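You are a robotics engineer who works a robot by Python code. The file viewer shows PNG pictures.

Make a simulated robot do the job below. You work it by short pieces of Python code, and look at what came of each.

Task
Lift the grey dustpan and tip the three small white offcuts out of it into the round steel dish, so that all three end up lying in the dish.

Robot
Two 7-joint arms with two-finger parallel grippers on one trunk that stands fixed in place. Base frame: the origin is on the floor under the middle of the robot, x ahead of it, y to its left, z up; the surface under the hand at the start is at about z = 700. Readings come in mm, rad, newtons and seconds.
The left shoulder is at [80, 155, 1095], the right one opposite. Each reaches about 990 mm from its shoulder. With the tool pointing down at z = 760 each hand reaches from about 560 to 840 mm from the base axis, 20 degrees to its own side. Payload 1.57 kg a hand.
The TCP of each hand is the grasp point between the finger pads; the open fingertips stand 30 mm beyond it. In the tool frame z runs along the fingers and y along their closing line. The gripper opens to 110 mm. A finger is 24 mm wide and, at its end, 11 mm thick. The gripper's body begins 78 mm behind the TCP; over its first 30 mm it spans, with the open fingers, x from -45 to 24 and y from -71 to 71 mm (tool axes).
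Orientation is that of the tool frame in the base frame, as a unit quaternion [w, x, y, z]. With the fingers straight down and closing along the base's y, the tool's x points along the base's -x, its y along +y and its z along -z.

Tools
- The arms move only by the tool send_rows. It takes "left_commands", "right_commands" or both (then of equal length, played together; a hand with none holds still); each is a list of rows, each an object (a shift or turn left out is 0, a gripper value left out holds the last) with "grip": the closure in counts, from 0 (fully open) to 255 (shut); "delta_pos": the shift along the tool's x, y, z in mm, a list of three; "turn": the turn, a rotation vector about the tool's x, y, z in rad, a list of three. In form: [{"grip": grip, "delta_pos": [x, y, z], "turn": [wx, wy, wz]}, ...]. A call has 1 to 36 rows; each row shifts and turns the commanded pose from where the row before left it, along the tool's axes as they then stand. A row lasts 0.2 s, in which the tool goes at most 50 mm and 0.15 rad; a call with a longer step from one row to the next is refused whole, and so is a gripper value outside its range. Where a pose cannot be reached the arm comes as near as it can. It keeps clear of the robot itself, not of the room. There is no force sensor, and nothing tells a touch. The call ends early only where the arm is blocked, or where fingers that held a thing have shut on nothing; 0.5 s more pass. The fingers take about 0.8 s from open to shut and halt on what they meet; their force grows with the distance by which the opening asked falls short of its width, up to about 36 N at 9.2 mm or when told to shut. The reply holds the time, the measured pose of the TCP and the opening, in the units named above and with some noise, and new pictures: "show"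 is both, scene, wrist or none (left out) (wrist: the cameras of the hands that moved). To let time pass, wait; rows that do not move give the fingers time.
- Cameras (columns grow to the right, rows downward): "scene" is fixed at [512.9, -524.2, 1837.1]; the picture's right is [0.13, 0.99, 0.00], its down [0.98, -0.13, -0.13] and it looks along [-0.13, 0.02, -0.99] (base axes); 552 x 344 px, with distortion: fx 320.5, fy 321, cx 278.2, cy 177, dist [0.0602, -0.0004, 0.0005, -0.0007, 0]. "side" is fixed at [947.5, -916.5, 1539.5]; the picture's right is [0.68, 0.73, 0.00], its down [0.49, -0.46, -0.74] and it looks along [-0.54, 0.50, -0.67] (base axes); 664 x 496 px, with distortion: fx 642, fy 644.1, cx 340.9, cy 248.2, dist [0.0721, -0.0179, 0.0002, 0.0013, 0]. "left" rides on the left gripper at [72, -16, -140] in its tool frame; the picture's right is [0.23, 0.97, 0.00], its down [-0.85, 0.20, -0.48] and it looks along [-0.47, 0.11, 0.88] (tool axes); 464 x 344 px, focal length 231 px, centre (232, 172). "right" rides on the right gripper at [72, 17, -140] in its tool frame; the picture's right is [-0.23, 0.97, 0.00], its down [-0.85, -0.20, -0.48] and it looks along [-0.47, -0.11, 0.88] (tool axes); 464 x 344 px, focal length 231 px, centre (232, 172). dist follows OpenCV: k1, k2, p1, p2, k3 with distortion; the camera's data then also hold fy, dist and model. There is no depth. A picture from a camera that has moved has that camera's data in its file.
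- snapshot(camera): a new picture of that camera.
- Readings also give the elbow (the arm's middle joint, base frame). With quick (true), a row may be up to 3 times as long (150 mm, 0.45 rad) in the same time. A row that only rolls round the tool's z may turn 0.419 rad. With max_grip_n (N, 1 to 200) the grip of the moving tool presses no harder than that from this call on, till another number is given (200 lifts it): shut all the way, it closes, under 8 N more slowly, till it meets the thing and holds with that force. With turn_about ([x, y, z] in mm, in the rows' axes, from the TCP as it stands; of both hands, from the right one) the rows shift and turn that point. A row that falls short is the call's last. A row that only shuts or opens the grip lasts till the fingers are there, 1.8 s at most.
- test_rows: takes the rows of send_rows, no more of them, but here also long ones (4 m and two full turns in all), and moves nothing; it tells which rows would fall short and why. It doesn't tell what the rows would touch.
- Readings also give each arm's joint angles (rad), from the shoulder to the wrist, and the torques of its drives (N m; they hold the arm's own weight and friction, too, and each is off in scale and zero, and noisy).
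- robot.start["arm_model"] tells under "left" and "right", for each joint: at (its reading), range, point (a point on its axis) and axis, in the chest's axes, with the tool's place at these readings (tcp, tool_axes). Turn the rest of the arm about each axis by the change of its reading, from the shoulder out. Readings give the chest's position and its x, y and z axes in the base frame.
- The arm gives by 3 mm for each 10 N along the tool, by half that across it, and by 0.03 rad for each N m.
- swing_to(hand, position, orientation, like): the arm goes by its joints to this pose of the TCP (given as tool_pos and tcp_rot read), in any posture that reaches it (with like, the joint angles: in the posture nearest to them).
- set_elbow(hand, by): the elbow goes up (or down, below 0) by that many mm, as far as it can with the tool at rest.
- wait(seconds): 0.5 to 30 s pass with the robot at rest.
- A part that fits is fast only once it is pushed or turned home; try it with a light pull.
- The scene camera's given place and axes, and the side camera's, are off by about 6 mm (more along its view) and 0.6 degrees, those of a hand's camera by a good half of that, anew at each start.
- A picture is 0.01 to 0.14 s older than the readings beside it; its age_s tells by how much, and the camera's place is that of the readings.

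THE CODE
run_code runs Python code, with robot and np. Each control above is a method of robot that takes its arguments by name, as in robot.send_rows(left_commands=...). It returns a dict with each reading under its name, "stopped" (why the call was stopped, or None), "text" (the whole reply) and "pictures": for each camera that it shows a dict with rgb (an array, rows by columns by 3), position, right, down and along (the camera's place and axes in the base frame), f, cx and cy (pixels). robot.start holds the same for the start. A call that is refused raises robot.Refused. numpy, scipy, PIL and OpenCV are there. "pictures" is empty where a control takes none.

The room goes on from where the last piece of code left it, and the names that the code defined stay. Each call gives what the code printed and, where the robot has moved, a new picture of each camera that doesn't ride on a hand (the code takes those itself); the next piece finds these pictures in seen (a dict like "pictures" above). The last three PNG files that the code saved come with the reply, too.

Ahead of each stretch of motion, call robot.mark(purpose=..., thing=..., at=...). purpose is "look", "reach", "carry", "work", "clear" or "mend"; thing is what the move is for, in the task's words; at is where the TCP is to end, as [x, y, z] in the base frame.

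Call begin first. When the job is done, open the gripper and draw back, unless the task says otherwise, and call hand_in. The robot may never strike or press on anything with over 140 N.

Request:
begin()

```text
The code runs in /workdir/runs/start0.
time_s: 0.0
left_tool_pos: [506.3, -90.5, 1046.5]
left_tcp_rot: [-0.001, -0.001, 1.0, 0.001]
left_finger_gap: 110.3
left_joint angles: [-0.679, 0.447, -0.14, 1.787, -0.091, 0.997, 0.602]
left_joint torques: [-2.5, -15.61, 0.68, -7.67, 0.17, 0.13, 0.04]
left_elbow: [243.7, 86.0, 1448.9]
right_tool_pos: [360.7, -525.4, 1064.9]
right_tcp_rot: [-0.002, 0.0, 1.0, 0.001]
right_finger_gap: 109.8
right_joint angles: [0.841, 0.159, -0.033, 1.845, -0.113, 1.018, -0.82]
right_joint torques: [-0.83, -15.57, -0.06, -6.93, 0.25, 0.0, -0.08]
right_elbow: [143.7, -290.6, 1460.1]
chest position: [82.1, -2.2, 1095.4]
chest axes: [[1.0, -0.0004, -0.0026], [0.0004, 1.0, 0.0013], [0.0026, -0.0013, 1.0]]
at 0 s; pictures: scene, side
```

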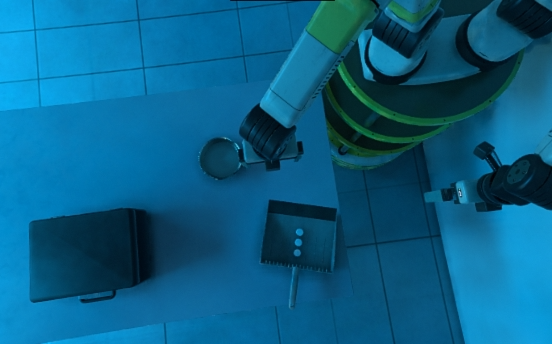

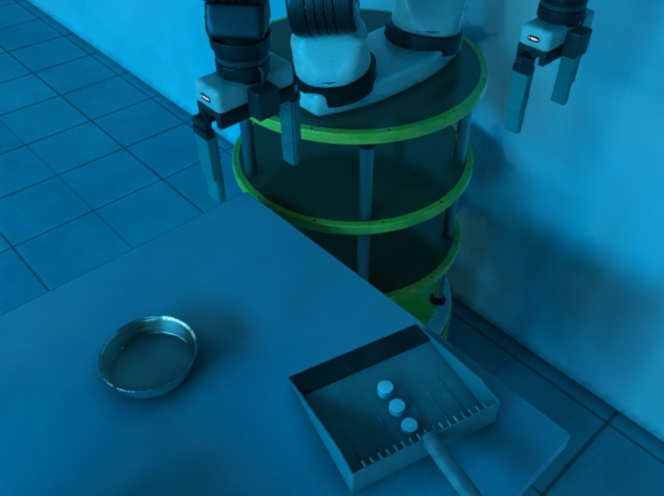

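```python
import cv2, json
from PIL import Image
s=robot.start
print(s.keys())
print(s['arm_model'])
for k,p in s['pictures'].items():
    print(k,{a:b for a,b in p.items() if a!='rgb'})
def enh(rgb):
    a=rgb.astype(float)
    a=a/np.maximum(np.percentile(a.reshape(-1,3),99,axis=0),20)
    return (np.clip(a,0,1)**0.7*255).astype(np.uint8)
def crop(rgb,box,k,fn,e=True):
    x0,y0,x1,y1=box
    a=rgb[y0:y1,x0:x1]
    if e:
        a=a.astype(float); a=(a[...,1]+a[...,2])/2; a=(np.clip(a/np.percentile(a,99.8),0,1)**0.8*255).astype(np.uint8)
    a=cv2.resize(a,None,fx=k,fy=k,interpolation=cv2.INTER_CUBIC)
    Image.fromarray(a).save(fn)
crop(s['pictures']['scene']['rgb'],(180,120,360,320),5,'a.png')
crop(s['pictures']['side']['rgb'],(270,300,530,496),4,'b.png')
r=robot.snapshot(camera='right'); print(r['text'])
crop(r['pictures']['right']['rgb'],(0,0,464,344),2,'c.png',False)
```

```text
dict_keys(['stopped', 'text', 'time_s', 'left_tool_pos', 'left_tcp_rot', 'left_finger_gap', 'left_joint angles', 'left_joint torques', 'left_elbow', 'right_tool_pos', 'right_tcp_rot', 'right_finger_gap', 'right_joint angles', 'right_joint torques', 'right_elbow', 'chest position', 'chest axes', 'pictures', 'arm_model'])
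{'left': {'at': [-0.67893, 0.44733, -0.1398, 1.78652, -0.09111, 0.99588, 0.60266], 'range': [[-2.25147, 2.25147], [-1.46608, 2.05949], [-2.56563, 2.56563], [0.03491, 2.56563], [-2.86234, 2.86234], [-2.00713, 2.00713], [-3.00197, 3.00197]], 'point': [[-2.4, 132.4, -147.9], [-2.8, 156.5, 0.1], [36.5, 141.9, 110.1], [158.5, 88.2, 353.2], [254.7, 26.3, 325.3], [418.7, -86.5, 197.6], [419.0, -86.6, 127.6]], 'axis': [[-0.0025, 0.1606, 0.987], [0.6283, 0.7682, -0.1234], [-0.3343, 0.1233, -0.9344], [0.5243, 0.8482, -0.0756], [-0.6934, 0.4768, 0.5402], [0.5671, 0.8236, 0.001], [-0.0041, 0.0016, 1.0]], 'slides': [False, False, False, False, False, False, False], 'tcp': [419.7, -86.9, -45.4], 'tool_axes': [[-1.0, 0.0003, -0.0041], [0.0003, 1.0, -0.0016], [0.0041, -0.0016, -1.0]]}, 'right': {'at': [0.84195, 0.15813, -0.03246, 1.84534, -0.11327, 1.01683, -0.81961], 'range': [[-2.25147, 2.25147], [-1.46608, 2.05949], [-2.56563, 2.56563], [0.03491, 2.56563], [-2.86234, 2.86234], [-2.00713, 2.00713], [-3.00197, 3.00197]], 'point': [[-2.4, -129.8, -147.6], [-2.8, -153.5, 0.5], [9.2, -185.6, 113.1], [61.8, -288.1, 365.2], [137.0, -375.1, 339.7], [274.7, -522.3, 216.1], [275.0, -522.4, 146.1]], 'axis': [[0.0025, 0.158, -0.9874], [0.7457, 0.6576, 0.1071], [0.1025, -0.2721, 0.9568], [0.7667, 0.6345, 0.0983], [0.5823, -0.6226, -0.5228], [0.7311, 0.6822, 0.0019], [0.0041, -0.0016, -1.0]], 'slides': [False, False, False, False, False, False, False], 'tcp': [275.7, -522.7, -26.9], 'tool_axes': [[-1.0, 0.0004, -0.0041], [0.0004, 1.0, -0.0016], [0.0041, -0.0016, -1.0]]}}
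scene {'position': array([ 512.9, -524.2, 1837.1]), 'right': array([0.1334, 0.9911, 0.    ]), 'down': array([ 0.982 , -0.1322, -0.1349]), 'along': array([-0.1337,  0.018 , -0.9909]), 'f': 320.5, 'cx': 278.2, 'cy': 177.0, 'fy': 321.0, 'dist': array([ 0.0602, -0.0004,  0.0005, -0.0007,  0.    ]), 'model': 'radial', 'age_s': 0.092}
right {'position': array([ 290.8, -508.9, 1203.4]), 'right': array([0.2279, 0.9737, 0.001 ]), 'down': array([ 0.8555, -0.2008,  0.4772]), 'along': array([ 0.4648, -0.1079, -0.8788]), 'f': 230.6, 'cx': 232.0, 'cy': 172.0, 'age_s': 0.073}
left {'position': array([ 434.8, -106.7, 1186.8]), 'right': array([-2.263e-01,  9.741e-01,  8.000e-04]), 'down': array([0.8555, 0.1983, 0.4785]), 'along': array([ 0.466 ,  0.1089, -0.8781]), 'f': 230.6, 'cx': 232.0, 'cy': 172.0, 'age_s': 0.081}
side {'position': array([ 947.5, -916.5, 1539.5]), 'right': array([0.6791, 0.734 , 0.    ]), 'down': array([ 0.4924, -0.4556, -0.7415]), 'along': array([-0.5443,  0.5036, -0.6709]), 'f': 642.0, 'cx': 340.9, 'cy': 248.2, 'fy': 644.1, 'dist': array([ 0.0721, -0.0179,  0.0002,  0.0013,  0.    ]), 'model': 'radial', 'age_s': 0.09}
taken
at 0 s; pictures: a.png, b.png, c.png
```

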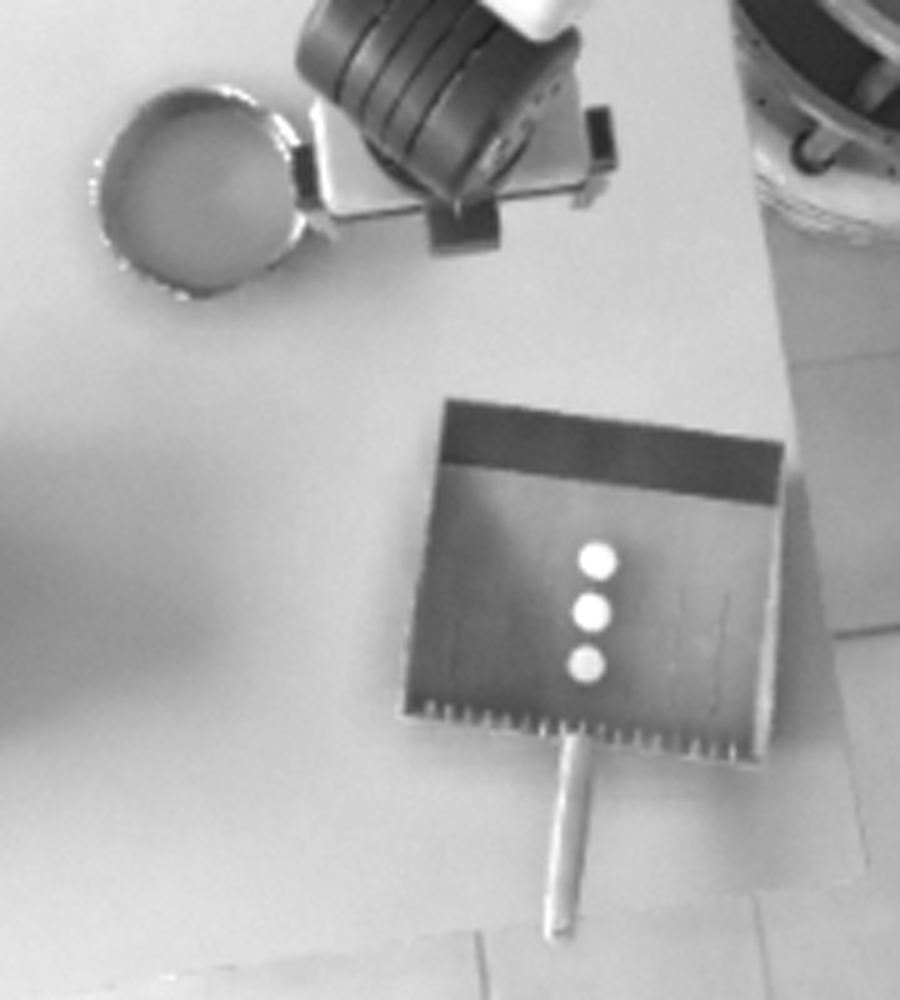

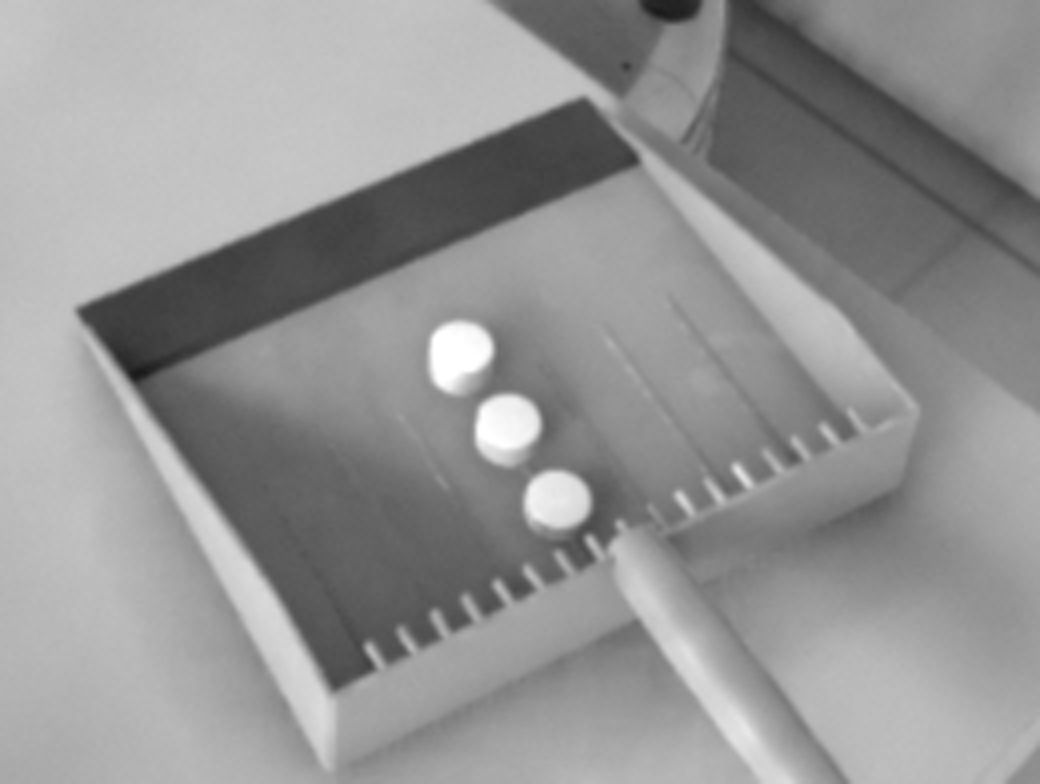

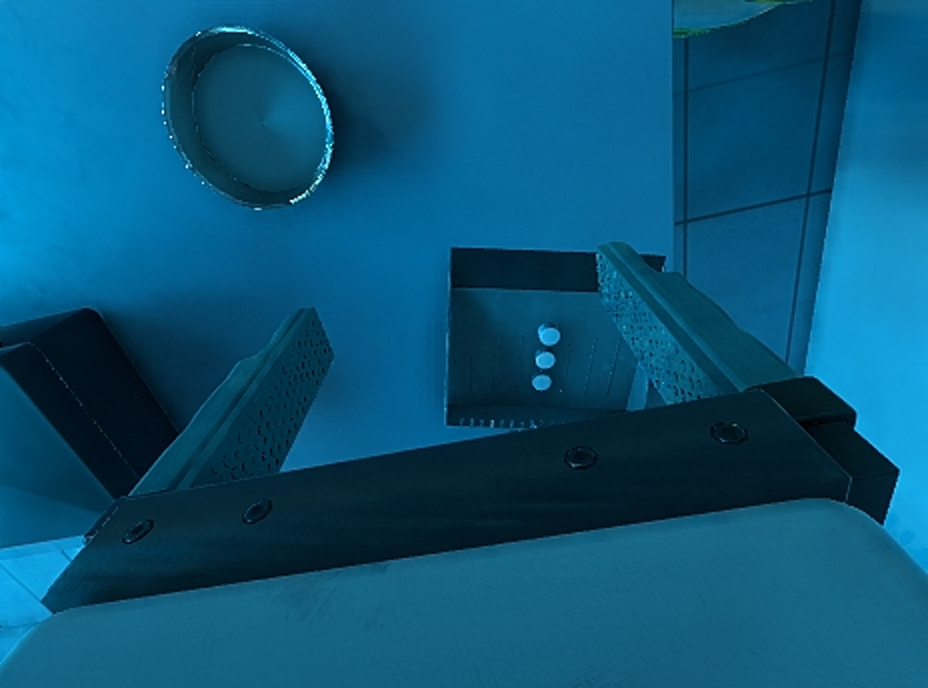

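```python
from scipy.spatial.transform import Rotation as Rot
from scipy.optimize import least_squares
def Kd(c):
    K=np.array([[c['f'],0,c['cx']],[0,c.get('fy',c['f']),c['cy']],[0,0,1.]])
    return K,np.array(c.get('dist',np.zeros(5)),float)
def ray(c,u,v):
    K,d=Kd(c)
    x,y=cv2.undistortPoints(np.array([[[u,v]]],float),K,d)[0,0]
    r=x*np.array(c['right'])+y*np.array(c['down'])+np.array(c['along'])
    return np.array(c['position'],float),r/np.linalg.norm(r)
def proj(c,P):
    K,d=Kd(c)
    P=np.atleast_2d(np.array(P,float))-np.array(c['position'])
    Q=np.stack([P@c['right'],P@c['down'],P@c['along']],1)
    return cv2.projectPoints(Q,np.zeros(3),np.zeros(3),K,d)[0][:,0]
def onz(c,u,v,z):
    o,r=ray(c,u,v); return o+r*(z-o[2])/r[2]
def tri(obs):
    A=np.zeros((3,3));b=np.zeros(3);rs=[]
    for c,u,v in obs:
        o,r=ray(c,u,v);M=np.eye(3)-np.outer(r,r);A+=M;b+=M@o;rs.append((o,M))
    p=np.linalg.solve(A,b)
    return p.round(1),[round(np.linalg.norm(M@(p-o)),1) for o,M in rs]
P0=s['pictures'];sc=P0['scene'];sd=P0['side'];rc=P0['right'];lc=P0['left']
A=lambda x,y:(sc,180+(x+.5)/5-.5,120+(y+.5)/5-.5)
B=lambda x,y:(sd,270+(x+.5)/4-.5,300+(y+.5)/4-.5)
C=lambda x,y:(rc,(x+.5)/2-.5,(y+.5)/2-.5)
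F={'lipR':[A(447,398),B(76,311),C(451,247)],'lipL':[A(784,442),B(586,95),C(666,256)],
'backR':[A(402,715),B(333,692),C(446,425)],'backL':[A(765,765),B(917,408)],
'o1':[A(597,560),B(461,347),C(549,336)],'o2':[A(592,611),B(508,421),C(545,359)],'o3':[A(586,664),B(558,497),C(541,382)],
'rampR':[A(440,463),B(135,381),C(451,287)],'rampL':[A(777,505),B(640,160)],'hbase':[A(577,735),B(636,535)]}
for k,v in F.items(): print(k,tri(v),tri(v[:2]))
for z in (740,760,780): print(z,onz(*A(560,940),z))
crop(lc['rgb'],(0,0,464,344),2,'c.png')
crop(sd['rgb'],(80,300,220,420),6,'b.png')
crop(sc['rgb'],(265,250,325,320),12,'a.png')
```

```text
lipR (array([ 433.4, -552.6,  698.6]), [np.float64(6.1), np.float64(1.6), np.float64(4.7)]) (array([ 431.2, -549. ,  691.9]), [np.float64(3.1), np.float64(3.1)])
lipL (array([ 496.7, -320.3,  700.2]), [np.float64(5.4), np.float64(2.0), np.float64(4.2)]) (array([ 494.1, -315.6,  694. ]), [np.float64(2.6), np.float64(2.6)])
backR (array([ 638.5, -608. ,  746.9]), [np.float64(6.3), np.float64(1.0), np.float64(5.4)]) (array([ 638.2, -604.5,  741.4]), [np.float64(3.2), np.float64(3.2)])
backL (array([ 701.3, -370.8,  740. ]), [np.float64(2.9), np.float64(2.9)]) (array([ 701.3, -370.8,  740. ]), [np.float64(2.9), np.float64(2.9)])
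o1 (array([ 558.8, -463.7,  718. ]), [np.float64(5.4), np.float64(0.9), np.float64(4.7)]) (array([ 557.4, -459.6,  712.4]), [np.float64(2.4), np.float64(2.4)])
o2 (array([ 592.1, -472.2,  713.6]), [np.float64(5.9), np.float64(1.0), np.float64(5.1)]) (array([ 591. , -468. ,  708.3]), [np.float64(2.8), np.float64(2.8)])
o3 (array([ 626.2, -481.5,  711.7]), [np.float64(6.2), np.float64(1.0), np.float64(5.6)]) (array([ 625.5, -477.3,  706.9]), [np.float64(3.0), np.float64(3.0)])
rampR (array([ 478. , -562.2,  706.4]), [np.float64(5.1), np.float64(0.9), np.float64(5.8)]) (array([ 477.3, -558.5,  702. ]), [np.float64(1.7), np.float64(1.7)])
rampL (array([ 536.5, -328.7,  698.9]), [np.float64(3.1), np.float64(3.1)]) (array([ 536.5, -328.7,  698.9]), [np.float64(3.1), np.float64(3.1)])
hbase (array([ 667.3, -489.7,  744.7]), [np.float64(0.9), np.float64(0.9)]) (array([ 667.3, -489.7,  744.7]), [np.float64(0.9), np.float64(0.9)])
740 [ 793.41881402 -518.00773441  740.        ]
760 [ 788.30499005 -518.12061866  760.        ]
780 [ 783.19116607 -518.23350291  780.        ]
at 0 s; pictures: c.png, b.png, a.png
```

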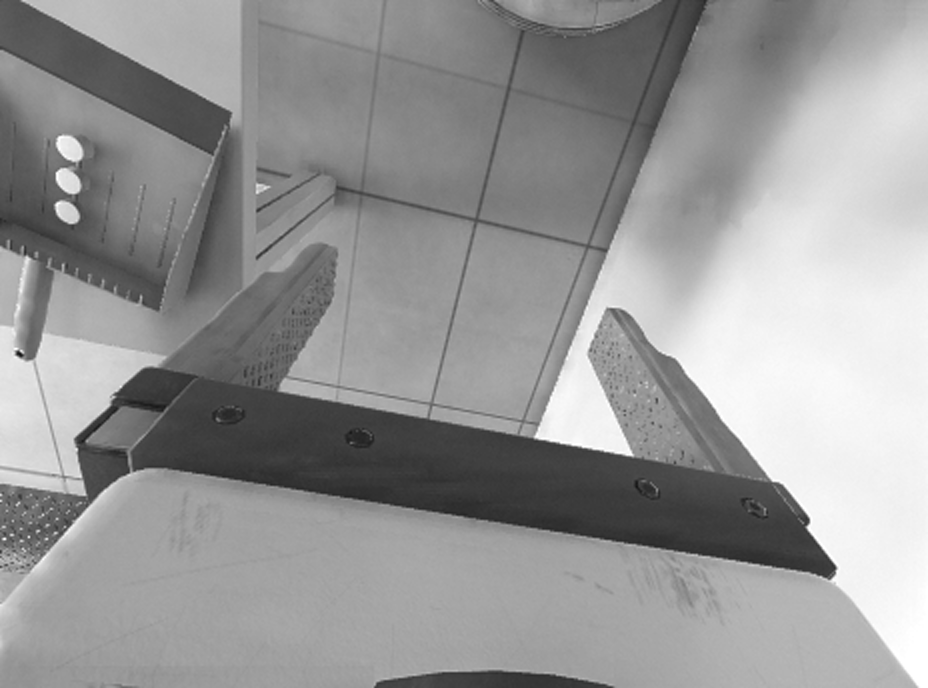

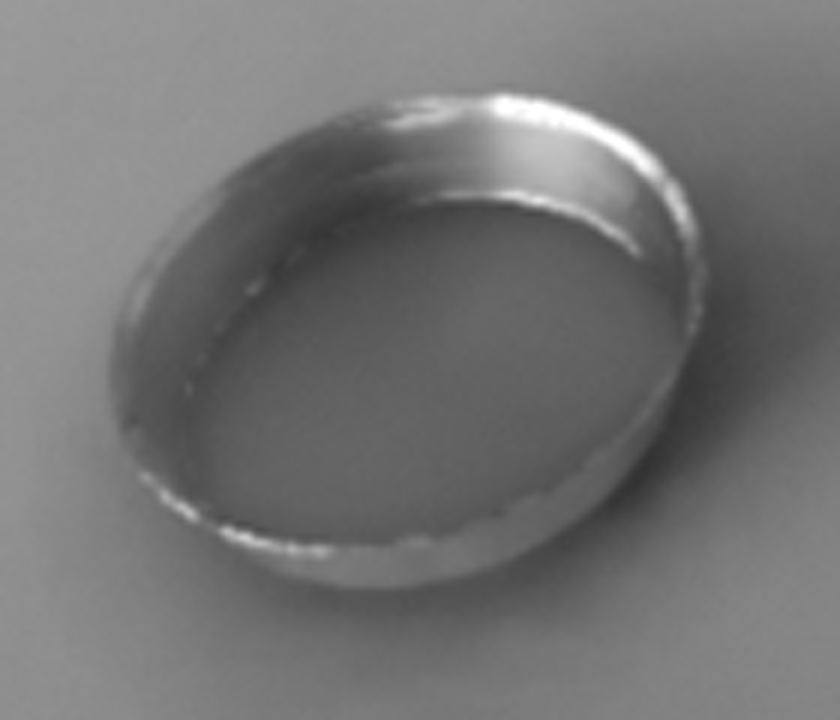

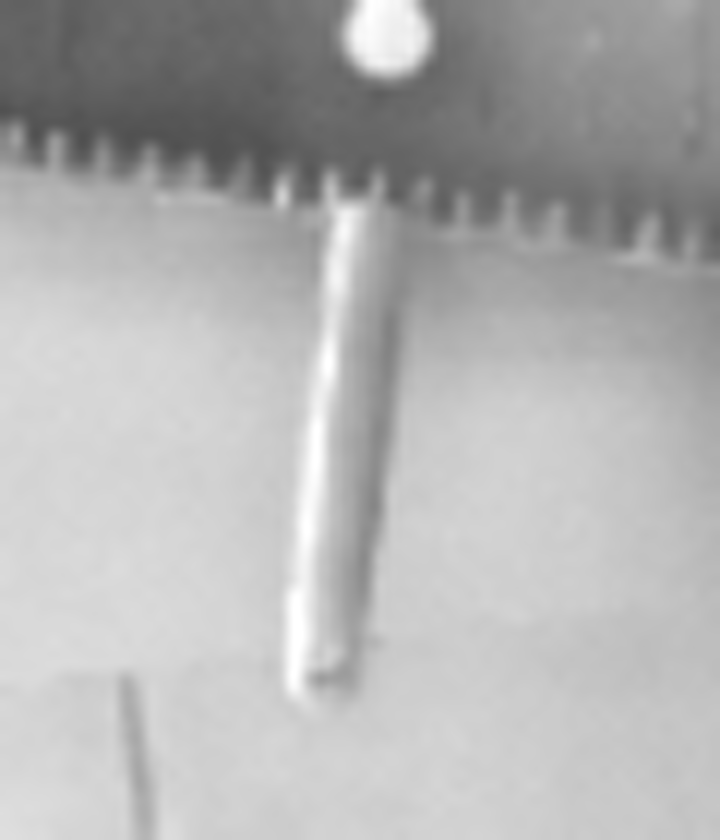

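```python
def avg(cam,n=5):
    ps=[robot.snapshot(camera=cam)['pictures'][cam] for i in range(n)]
    c=dict(ps[0]); c['rgb']=np.mean([p['rgb'] for p in ps],0).astype(np.uint8)
    for k in ('position','right','down','along'): c[k]=np.mean([p[k] for p in ps],0)
    return c
lc=avg('left');rc=avg('right');sc=avg('scene');sd=avg('side')
crop(lc['rgb'],(0,0,140,190),6,'a.png')
crop(rc['rgb'],(210,110,350,225),7,'b.png')
crop(rc['rgb'],(70,0,180,115),7,'c.png')
```

```text
at 0 s; pictures: a.png, b.png, c.png
```

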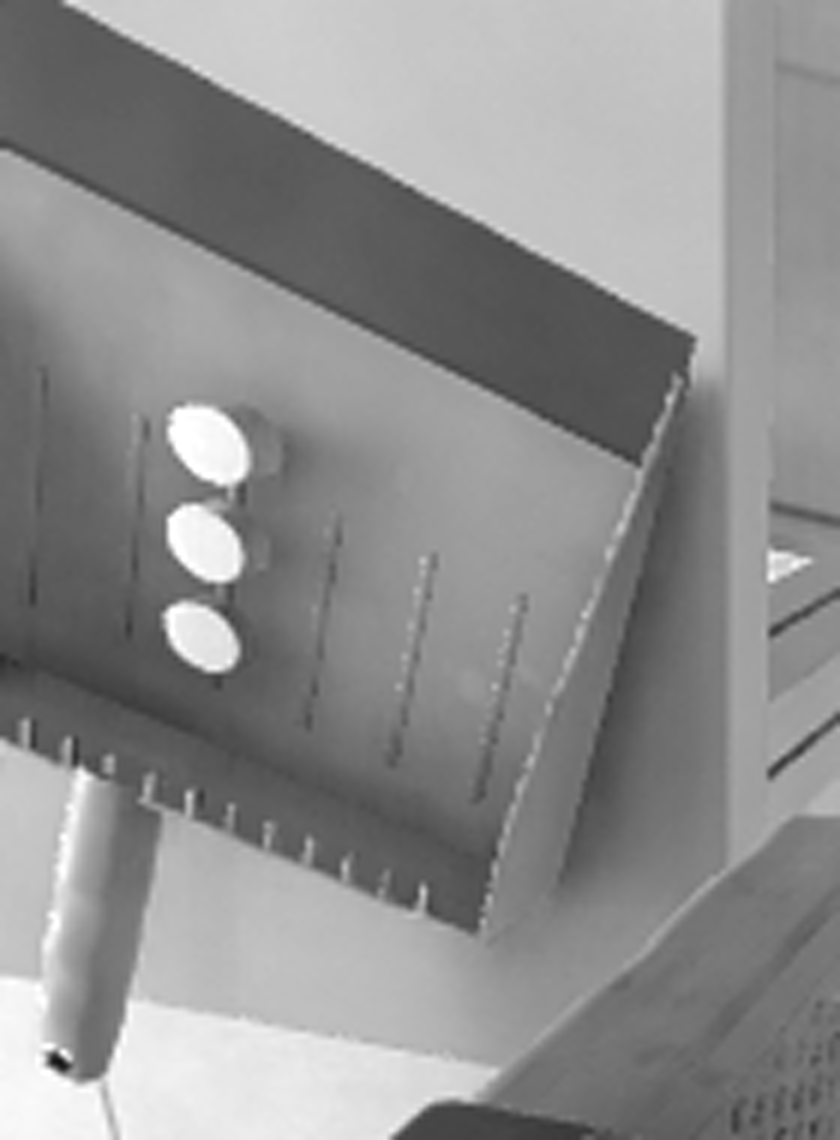

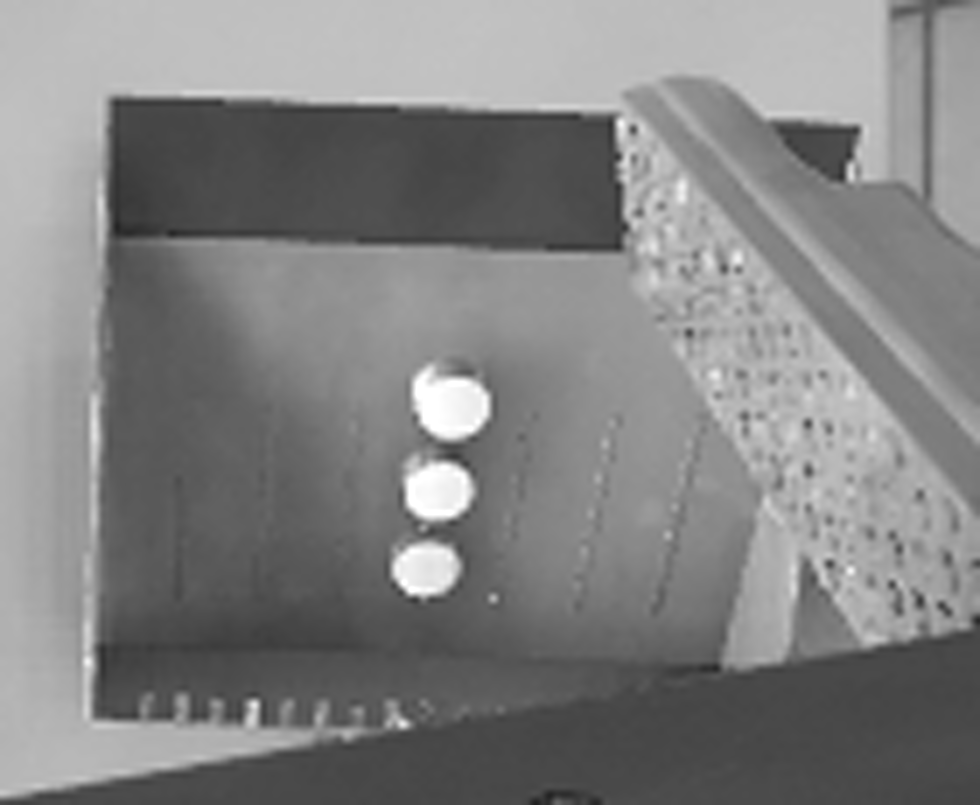

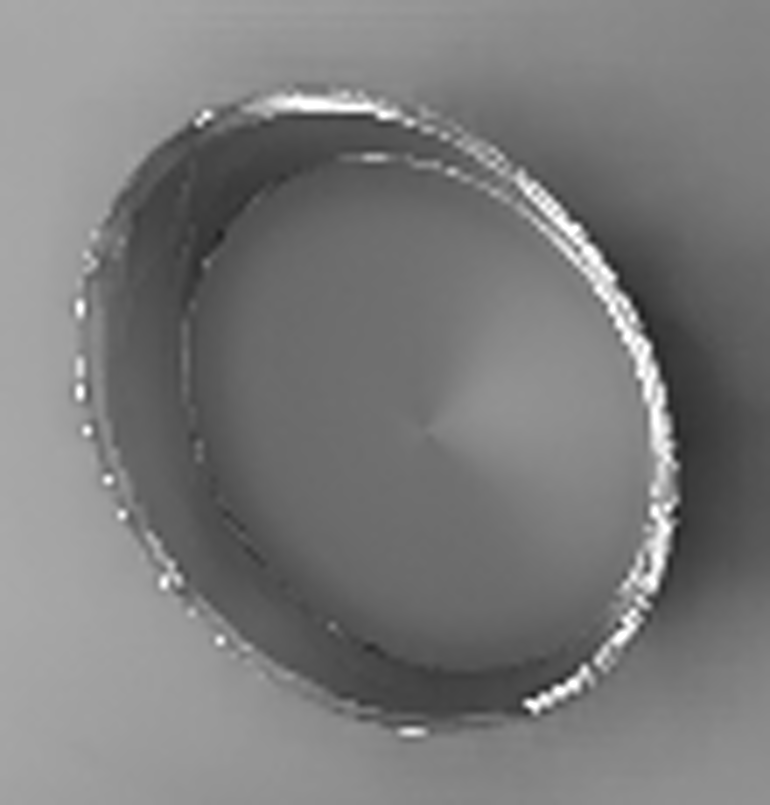

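```python
def mk(name,x0,y0,k): return lambda x,y:(name,x0+(x+.5)/k-.5,y0+(y+.5)/k-.5)
A=mk('sc',180,120,5);B=mk('sd',270,300,4);L=mk('lc',0,0,6);R=mk('rc',210,110,7);RD=mk('rc',70,0,7);BD=mk('sd',80,300,6);AH=mk('sc',265,250,12)
cams0=dict(sc=sc,sd=sd,lc=lc,rc=rc)
F={'lipR':[A(447,398),B(76,311),R(109,97)],'lipL':[A(784,442),B(586,95),R(861,127),L(697,338)],
'backR':[A(402,715),B(333,692),R(89,719)],'backL':[A(765,765),B(917,408),L(484,938)],
'o1':[A(597,560),B(461,347),R(454,408),L(208,444)],'o2':[A(592,611),B(508,421),R(440,491),L(206,543)],'o3':[A(586,664),B(558,497),R(426,569),L(202,637)],
'rampR':[A(440,463),B(135,381),R(110,235)],'rampL':[A(777,505),B(640,160),L(640,467)],
'hole':[AH(325,675),L(58,1058)],'dishc':[RD(428,432),A(213,192)],'tabc':[A(868,878),('sd',570,436)]}
rim=[RD(*p) for p in [(205,118),(310,95),(420,115),(530,185),(620,300),(672,460),(655,580),(590,675),(412,730),(220,640),(122,515),(80,385),(92,260)]]+[BD(*p) for p in [(500,97),(600,122),(680,195),(702,290),(670,385),(550,490),(420,542),(300,550),(180,510),(112,380),(160,250),(260,160),(380,105)]]+[A(*p) for p in [(95,190),(125,268),(185,297),(290,235),(275,115),(228,90),(100,160)]]
names=list(F);cn=list(cams0)
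def adj(c,x):
    c=dict(c);Rm=Rot.from_rotvec(x[3:]).as_matrix()
    c['position']=c['position']+x[:3]
    for k in ('right','down','along'): c[k]=Rm@c[k]
    return c
def res(x):
    cs={n:adj(cams0[n],x[6*i:6*i+6]) for i,n in enumerate(cn)}
    r=[]
    for i,n in enumerate(cn):
        f=1 if n in('sc','sd') else .55
        r+=list(x[6*i:6*i+3]/(4*f))+list(x[6*i+3:6*i+6]/(0.007*f))
    for j,n in enumerate(names):
        p=x[28+3*j:31+3*j]
        for c,u,v in F[n]: r+=list((proj(cs[c],p)[0]-[u,v])/0.5)
    cx,cy,cz,rr=x[24:28]
    for c,u,v in rim:
        p=onz(cs[c],u,v,cz); r.append((np.hypot(p[0]-cx,p[1]-cy)-rr)/1.5)
    return np.array(r)
x0=np.r_[np.zeros(24),300,-700,735,70,np.concatenate([tri([(cams0[c],u,v) for c,u,v in F[n]])[0] for n in names])]
sol=least_squares(res,x0,x_scale='jac');x=sol.x
np.set_printoptions(precision=3,suppress=True,linewidth=150)
print(sol.cost,x[:24].reshape(4,6),'dish',x[24:28])
cadj={n:x[6*i:6*i+6] for i,n in enumerate(cn)}
PT={n:x[28+3*j:31+3*j] for j,n in enumerate(names)}
for n in names: print(n,PT[n].round(1))
cams={n:adj(cams0[n],cadj[n]) for n in cn}
# handle cylinder
edges=[AH(327,230),AH(308,420),AH(288,620),AH(405,240),AH(390,440),AH(367,630),L(72,785),L(52,900),L(43,980),L(162,830),L(145,920),L(127,1010),B(615,580),B(680,675),B(755,778),B(672,548),B(755,665),B(838,778)]
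def r2(h):
    a=np.array([670,h[0],h[1]]);b=np.array([780,h[2],h[3]]);d=(b-a)/np.linalg.norm(b-a)
    out=[]
    for c,u,v in edges:
        o,r=ray(cams[c],u,v);n=np.cross(r,d);n/=np.linalg.norm(n);out.append(abs((o-a)@n)-h[4])
    return out
h=least_squares(r2,[-490,740,-520,765,11]);print(h.x,h.fun)
for n,(u,v) in dict(c1=(29,221),c2=(134,208),c3=(141,283),c4=(31,303),c5=(146,210),c6=(151,277)).items(): print(n,onz(cams['sc'],u,v,700),onz(cams['sc'],u,v,800))
for u,v in [(0,112),(318,78),(353,295),(80,335)]: print(onz(cams['sc'],u,v,700))
```

```text
17.31881043744747 [[ 0.818 -0.913 -2.976 -0.005 -0.    -0.004]
 [ 1.832 -2.594  2.825 -0.001 -0.002 -0.002]
 [-1.276 -0.834  1.446 -0.003  0.001 -0.002]
 [ 0.475  1.895 -1.4    0.002 -0.     0.004]] dish [ 271.587 -702.664  738.062   74.239]
lipR [ 434.9 -554.5  695.3]
lipL [ 498.3 -321.1  697.1]
backR [ 640.4 -610.   743.6]
backL [ 704.3 -376.7  742.5]
o1 [ 561.  -464.5  714.9]
o2 [ 594.5 -473.3  711.1]
o3 [ 628.3 -482.3  708.4]
rampR [ 479.6 -562.9  702.5]
rampL [ 540.6 -336.2  703.7]
hole [ 784.4 -525.9  751.8]
dishc [ 272.  -695.   725.6]
tabc [ 794.5 -313.7  692.1]
[-494.007  736.957 -524.064  743.716   11.292] [ 0.586 -0.164 -0.916 -1.596  0.293 -0.305  0.016  1.005  0.5    1.231  0.758 -0.011 -0.795  0.042 -0.315  0.749 -0.397 -0.68 ]
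c1 [  393.257 -1369.057   700.   ] [  403.879 -1294.644   800.   ]
c2 [  399.629 -1022.727   700.   ] [ 409.689 -978.851  800.   ]
c3 [  653.607 -1016.725   700.   ] [ 641.273 -973.378  800.   ]
c4 [  660.578 -1367.265   700.   ] [  647.629 -1293.009   800.   ]
c5 [ 412.427 -982.63   700.   ] [ 421.358 -942.289  800.   ]
c6 [ 639.302 -982.619  700.   ] [ 628.229 -942.279  800.   ]
[   -3.265 -1448.94    700.   ]
[  16.15  -313.117  700.   ]
[ 791.939 -315.556  700.   ]
[  784.225 -1218.069   700.   ]
at 0 s; pictures: none, as the robot has not moved
```

```python
def linefit(obs):
    def r(h):
        a=np.array([h[0],-550,h[2]]);b=np.array([h[1],-330,h[2]]);d=(b-a)/np.linalg.norm(b-a);out=[]
        for c,u,v in obs:
            o,rr=ray(cams[c],u,v);n=np.cross(rr,d);n/=np.linalg.norm(n);out.append((o-a)@n)
        return out
    h=least_squares(r,[480,540,700]);return h.x,h.fun
print(linefit([B(150,376),B(630,165),R(120,236),R(615,251),L(5,148),L(630,462),A(445,464),A(770,504)]))
def q2R(q): return Rot.from_quat([q[1],q[2],q[3],q[0]])
def R2q(R): q=R.as_quat(); return [q[3],q[0],q[1],q[2]]
def meas(r): return np.array(r['right_tool_pos'],float),q2R(r['right_tcp_rot'])
cmd=list(meas(s))
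def mkrows(poses,start=None,grips=None):
    p,Rr=start or cmd;rows=[]
    for i,(p2,R2) in enumerate(poses):
        row={'delta_pos':[float(v) for v in Rr.inv().apply(p2-p)],'turn':[float(v) for v in (Rr.inv()*R2).as_rotvec()]}
        if grips is not None: row['grip']=int(round(grips[i]))
        rows.append(row);p,Rr=p2,R2
    return rows
def go(poses,grips=None,show=None):
    global cmd,last
    rows=mkrows(poses,grips=grips)
    kw={'show':show} if show else {}
    last=robot.send_rows(right_commands=rows,**kw)
    cmd=list(poses[-1]);p,Rm=meas(last)
    print('stopped',last['stopped'],'pos',p,'err',p-cmd[0],'rot err',(Rm*cmd[1].inv()).as_rotvec(),'gap',last['right_finger_gap'],'\nq',last['right_joint angles'],'tq',last['right_joint torques'])
    return last
ease=lambda t:t*t*(3-2*t)
def bez(ps,t):
    ps=[np.array(p,float) for p in ps]
    while len(ps)>1: ps=[a+(b-a)*t for a,b in zip(ps,ps[1:])]
    return ps[0]
def slerp(R1,R2,t): return R1*Rot.from_rotvec((R1.inv()*R2).as_rotvec()*t)
yaw=np.radians(-15.15);ax=np.array([np.cos(yaw),np.sin(yaw),0]);lat=np.array([-np.sin(yaw),np.cos(yaw),0]);Z=np.array([0,0,1.])
tip=lambda deg:Rot.from_rotvec(-lat*np.radians(deg))
Rdown=Rot.from_matrix(np.stack([-ax,lat,-Z],1))
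RG=tip(20)*Rdown;tz=RG.apply([0,0,1]);print(tz)
G=np.array([699.3,-501.8,740.5]);PRE=G-75*tz
lip0=(PT['lipR']+PT['lipL'])/2;dish=x[24:27].copy()
def pour(deg,lipP): return (lipP+tip(deg).apply(G-lip0),tip(deg)*RG)
LP=dish+28*ax+12*Z
pl=[(PRE,RG),(G,RG),(G+80*Z,RG),pour(0,LP+20*Z),pour(20,LP),pour(35,LP),pour(50,LP)]
print([p[0] for p in pl])
t=robot.test_rows(right_commands=mkrows(pl));print(t)
crop(sd['rgb'],(280,340,380,420),10,'a.png')
```

```text
(array([483.366, 541.985, 701.699]), array([ 0.069, -0.227, -0.52 , -0.625,  0.361,  0.698,  0.316, -0.122]))
[ 0.33  -0.089 -0.94 ]
[array([ 674.54 , -495.096,  810.977]), array([ 699.3, -501.8,  740.5]), array([ 699.3, -501.8,  820.5]), array([ 531.289, -774.022,  814.388]), array([ 502.608, -766.256,  874.253]), array([ 464.622, -755.971,  924.79 ]), array([ 415.305, -742.618,  963.42 ])]
{'stopped': None, 'text': 'every row is in reach', 'every row is in reach': '', 'pictures': {}}
at 0 s; pictures: scene, side, a.png
```

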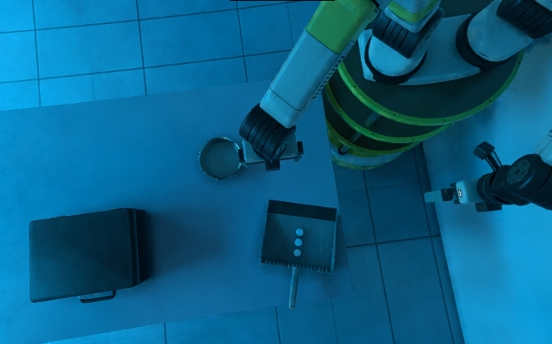

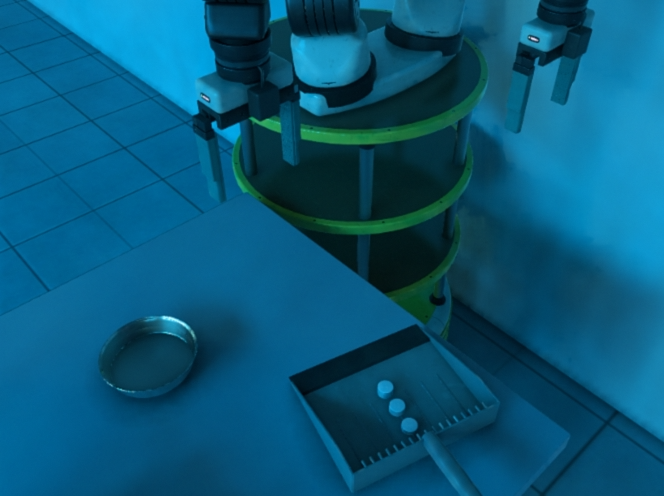

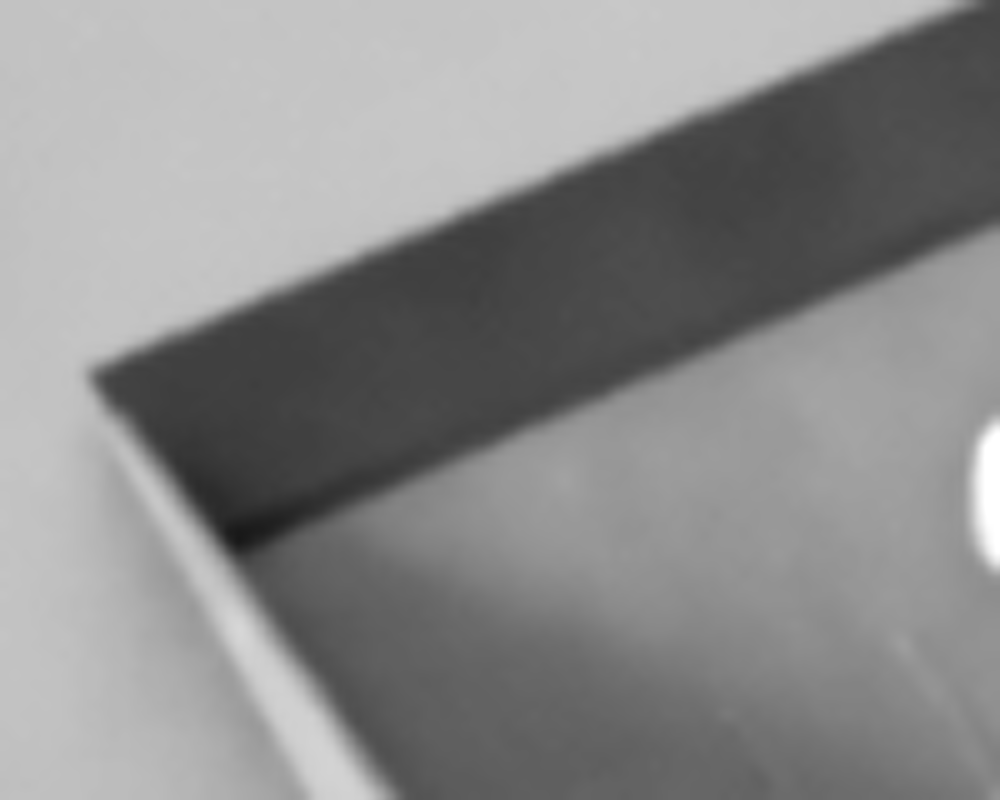

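```python
from scipy.ndimage import map_coordinates
ss=np.arange(-8,62,1.0)
img=np.full((800,1050,3),255,np.uint8)
cols=dict(sc=(255,0,0),sd=(0,150,0),lc=(0,0,255),rc=(0,0,0))
for n,c in cams.items():
    g=c['rgb'][...,1:].astype(float).mean(2)
    ts=np.arange(-60,40,1.) if n!='lc' else np.arange(-20,80,1.)
    pr=[]
    for s_ in ss:
        uv=proj(c,[np.r_[lip0[:2],696]+s_*ax+t*lat for t in ts]);pr.append(map_coordinates(g,[uv[:,1],uv[:,0]],order=1).mean())
    pr=np.array(pr);d=c['position']-lip0
    print(n,d@ax,d[2],pr[38:].round(0))
    pts=np.stack([(ss+8)*15,790-np.log(pr/15)*300],1).astype(np.int32);cv2.polylines(img,[pts],False,cols[n],2)
for k in range(0,61,10): cv2.line(img,((k+8)*15,0),((k+8)*15,800),(180,180,180),1)
Image.fromarray(img).save('a.png')
def cropr(rgb,box,k,fn,lo,hi):
    x0,y0,x1,y1=box;a=rgb[y0:y1,x0:x1,1:].astype(float).mean(2)
    Image.fromarray(cv2.resize((np.clip((a-lo)/(hi-lo),0,1)*255).astype(np.uint8),None,fx=k,fy=k,interpolation=cv2.INTER_CUBIC)).save(fn)
cropr(lc['rgb'],(0,0,130,100),8,'b.png',10,60)
cropr(sd['rgb'],(280,315,440,410),7,'c.png',5,50)
```

```text
sc 68.28557342275403 1137.9491266403204 [38. 38. 38. 38. 39. 39. 39. 39. 39. 39. 39. 41. 43. 47. 53. 61. 70. 77. 82. 85. 86. 87. 87. 87. 87. 87. 88. 88. 88. 88. 89. 89.]
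sd 591.7256780579402 846.1502120281525 [36. 36. 36. 36. 36. 35. 34. 34. 34. 35. 40. 49. 62. 74. 81. 84. 85. 86. 87. 88. 88. 89. 89. 89. 90. 90. 90. 90. 90. 90. 90. 90.]
lc -118.25462957557983 492.0711158721231 [46. 46. 46. 46. 46. 46. 47. 47. 47. 47. 47. 47. 47. 46. 44. 42. 44. 59. 81. 93. 94. 93. 93. 93. 94. 94. 94. 94. 95. 95. 95. 95.]
rc -151.15913477788914 505.82572935392704 [42. 43. 43. 43. 43. 43. 43. 43. 43. 43. 43. 43. 43. 42. 40. 42. 49. 66. 85. 96. 97. 96. 95. 95. 95. 95. 95. 95. 96. 96. 96. 97.]
at 0 s; pictures: a.png, b.png, c.png
```

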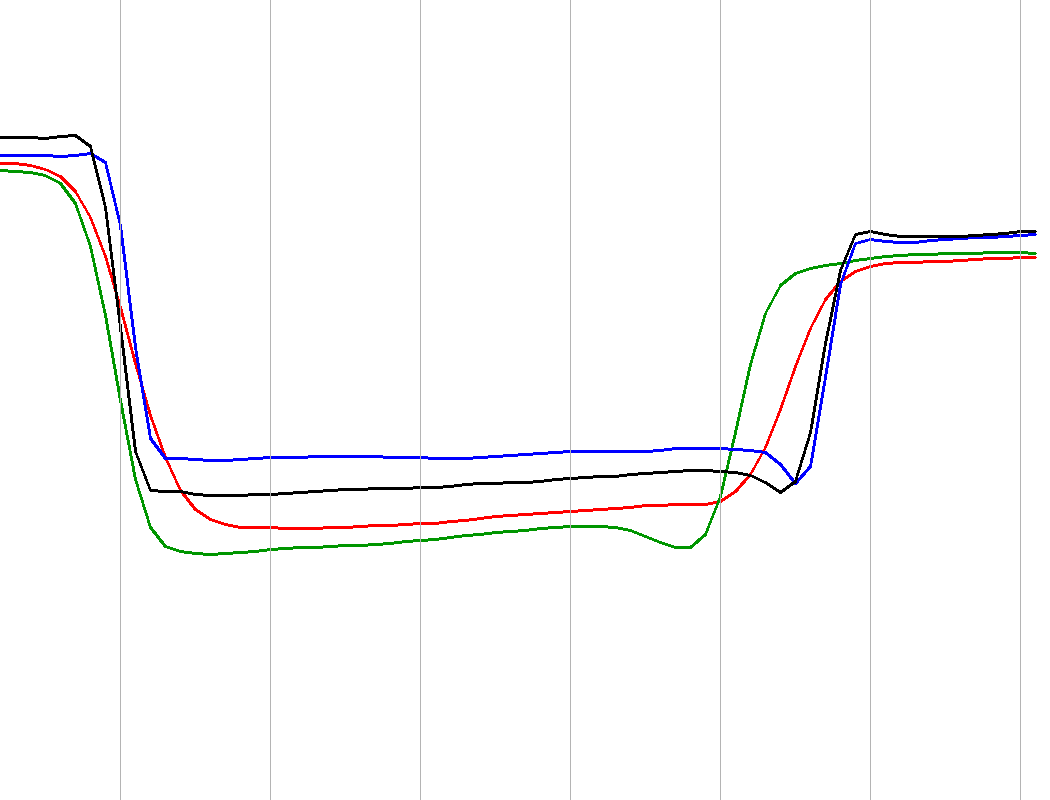

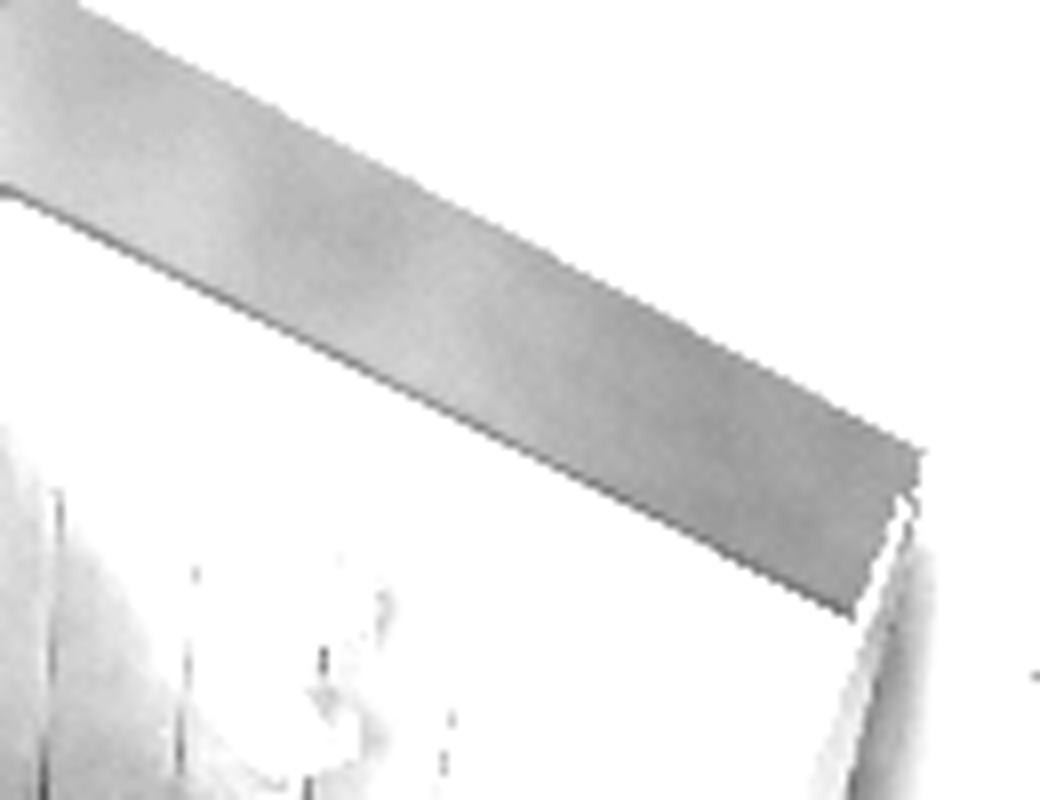

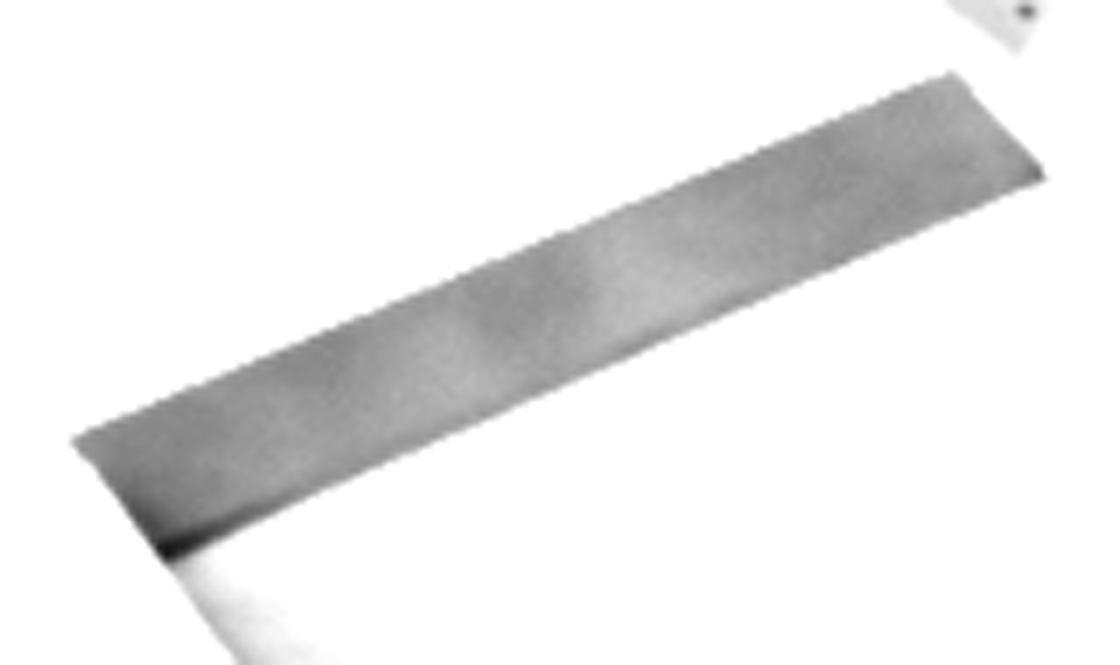

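```python
print(robot.test_rows(right_commands=mkrows(pl+[pour(60,LP),pour(70,LP),pour(80,LP)]))['text'])
p0,R0=cmd
N=15
path=[(bez([p0,p0+[130,8,-40],PRE-130*tz,PRE],ease((i+1)/N)),slerp(R0,RG,ease((i+1)/N))) for i in range(N)]
gr=[115*ease((i+1)/N) for i in range(N)]
print(max(np.linalg.norm(r['delta_pos']) for r in mkrows(path)))
robot.mark(purpose='reach',thing='grey dustpan',at=G.tolist())
go(path,gr)
w=avg('right',3);crop(w['rgb'],(0,0,464,344),2,'a.png')
```

```text
every row is in reach
43.0219907129726
stopped None pos [ 675.  -495.   812.7] err [0.46  0.096 1.723] rot err [ 0.002 -0.006  0.004] gap 59.8 
q [0.557, 0.89, -0.009, 1.464, -0.037, 0.361, -0.297] tq [-3.19, -26.51, 0.1, -5.94, 0.3, -0.48, -0.04]
at 4 s; pictures: scene, side, a.png
```

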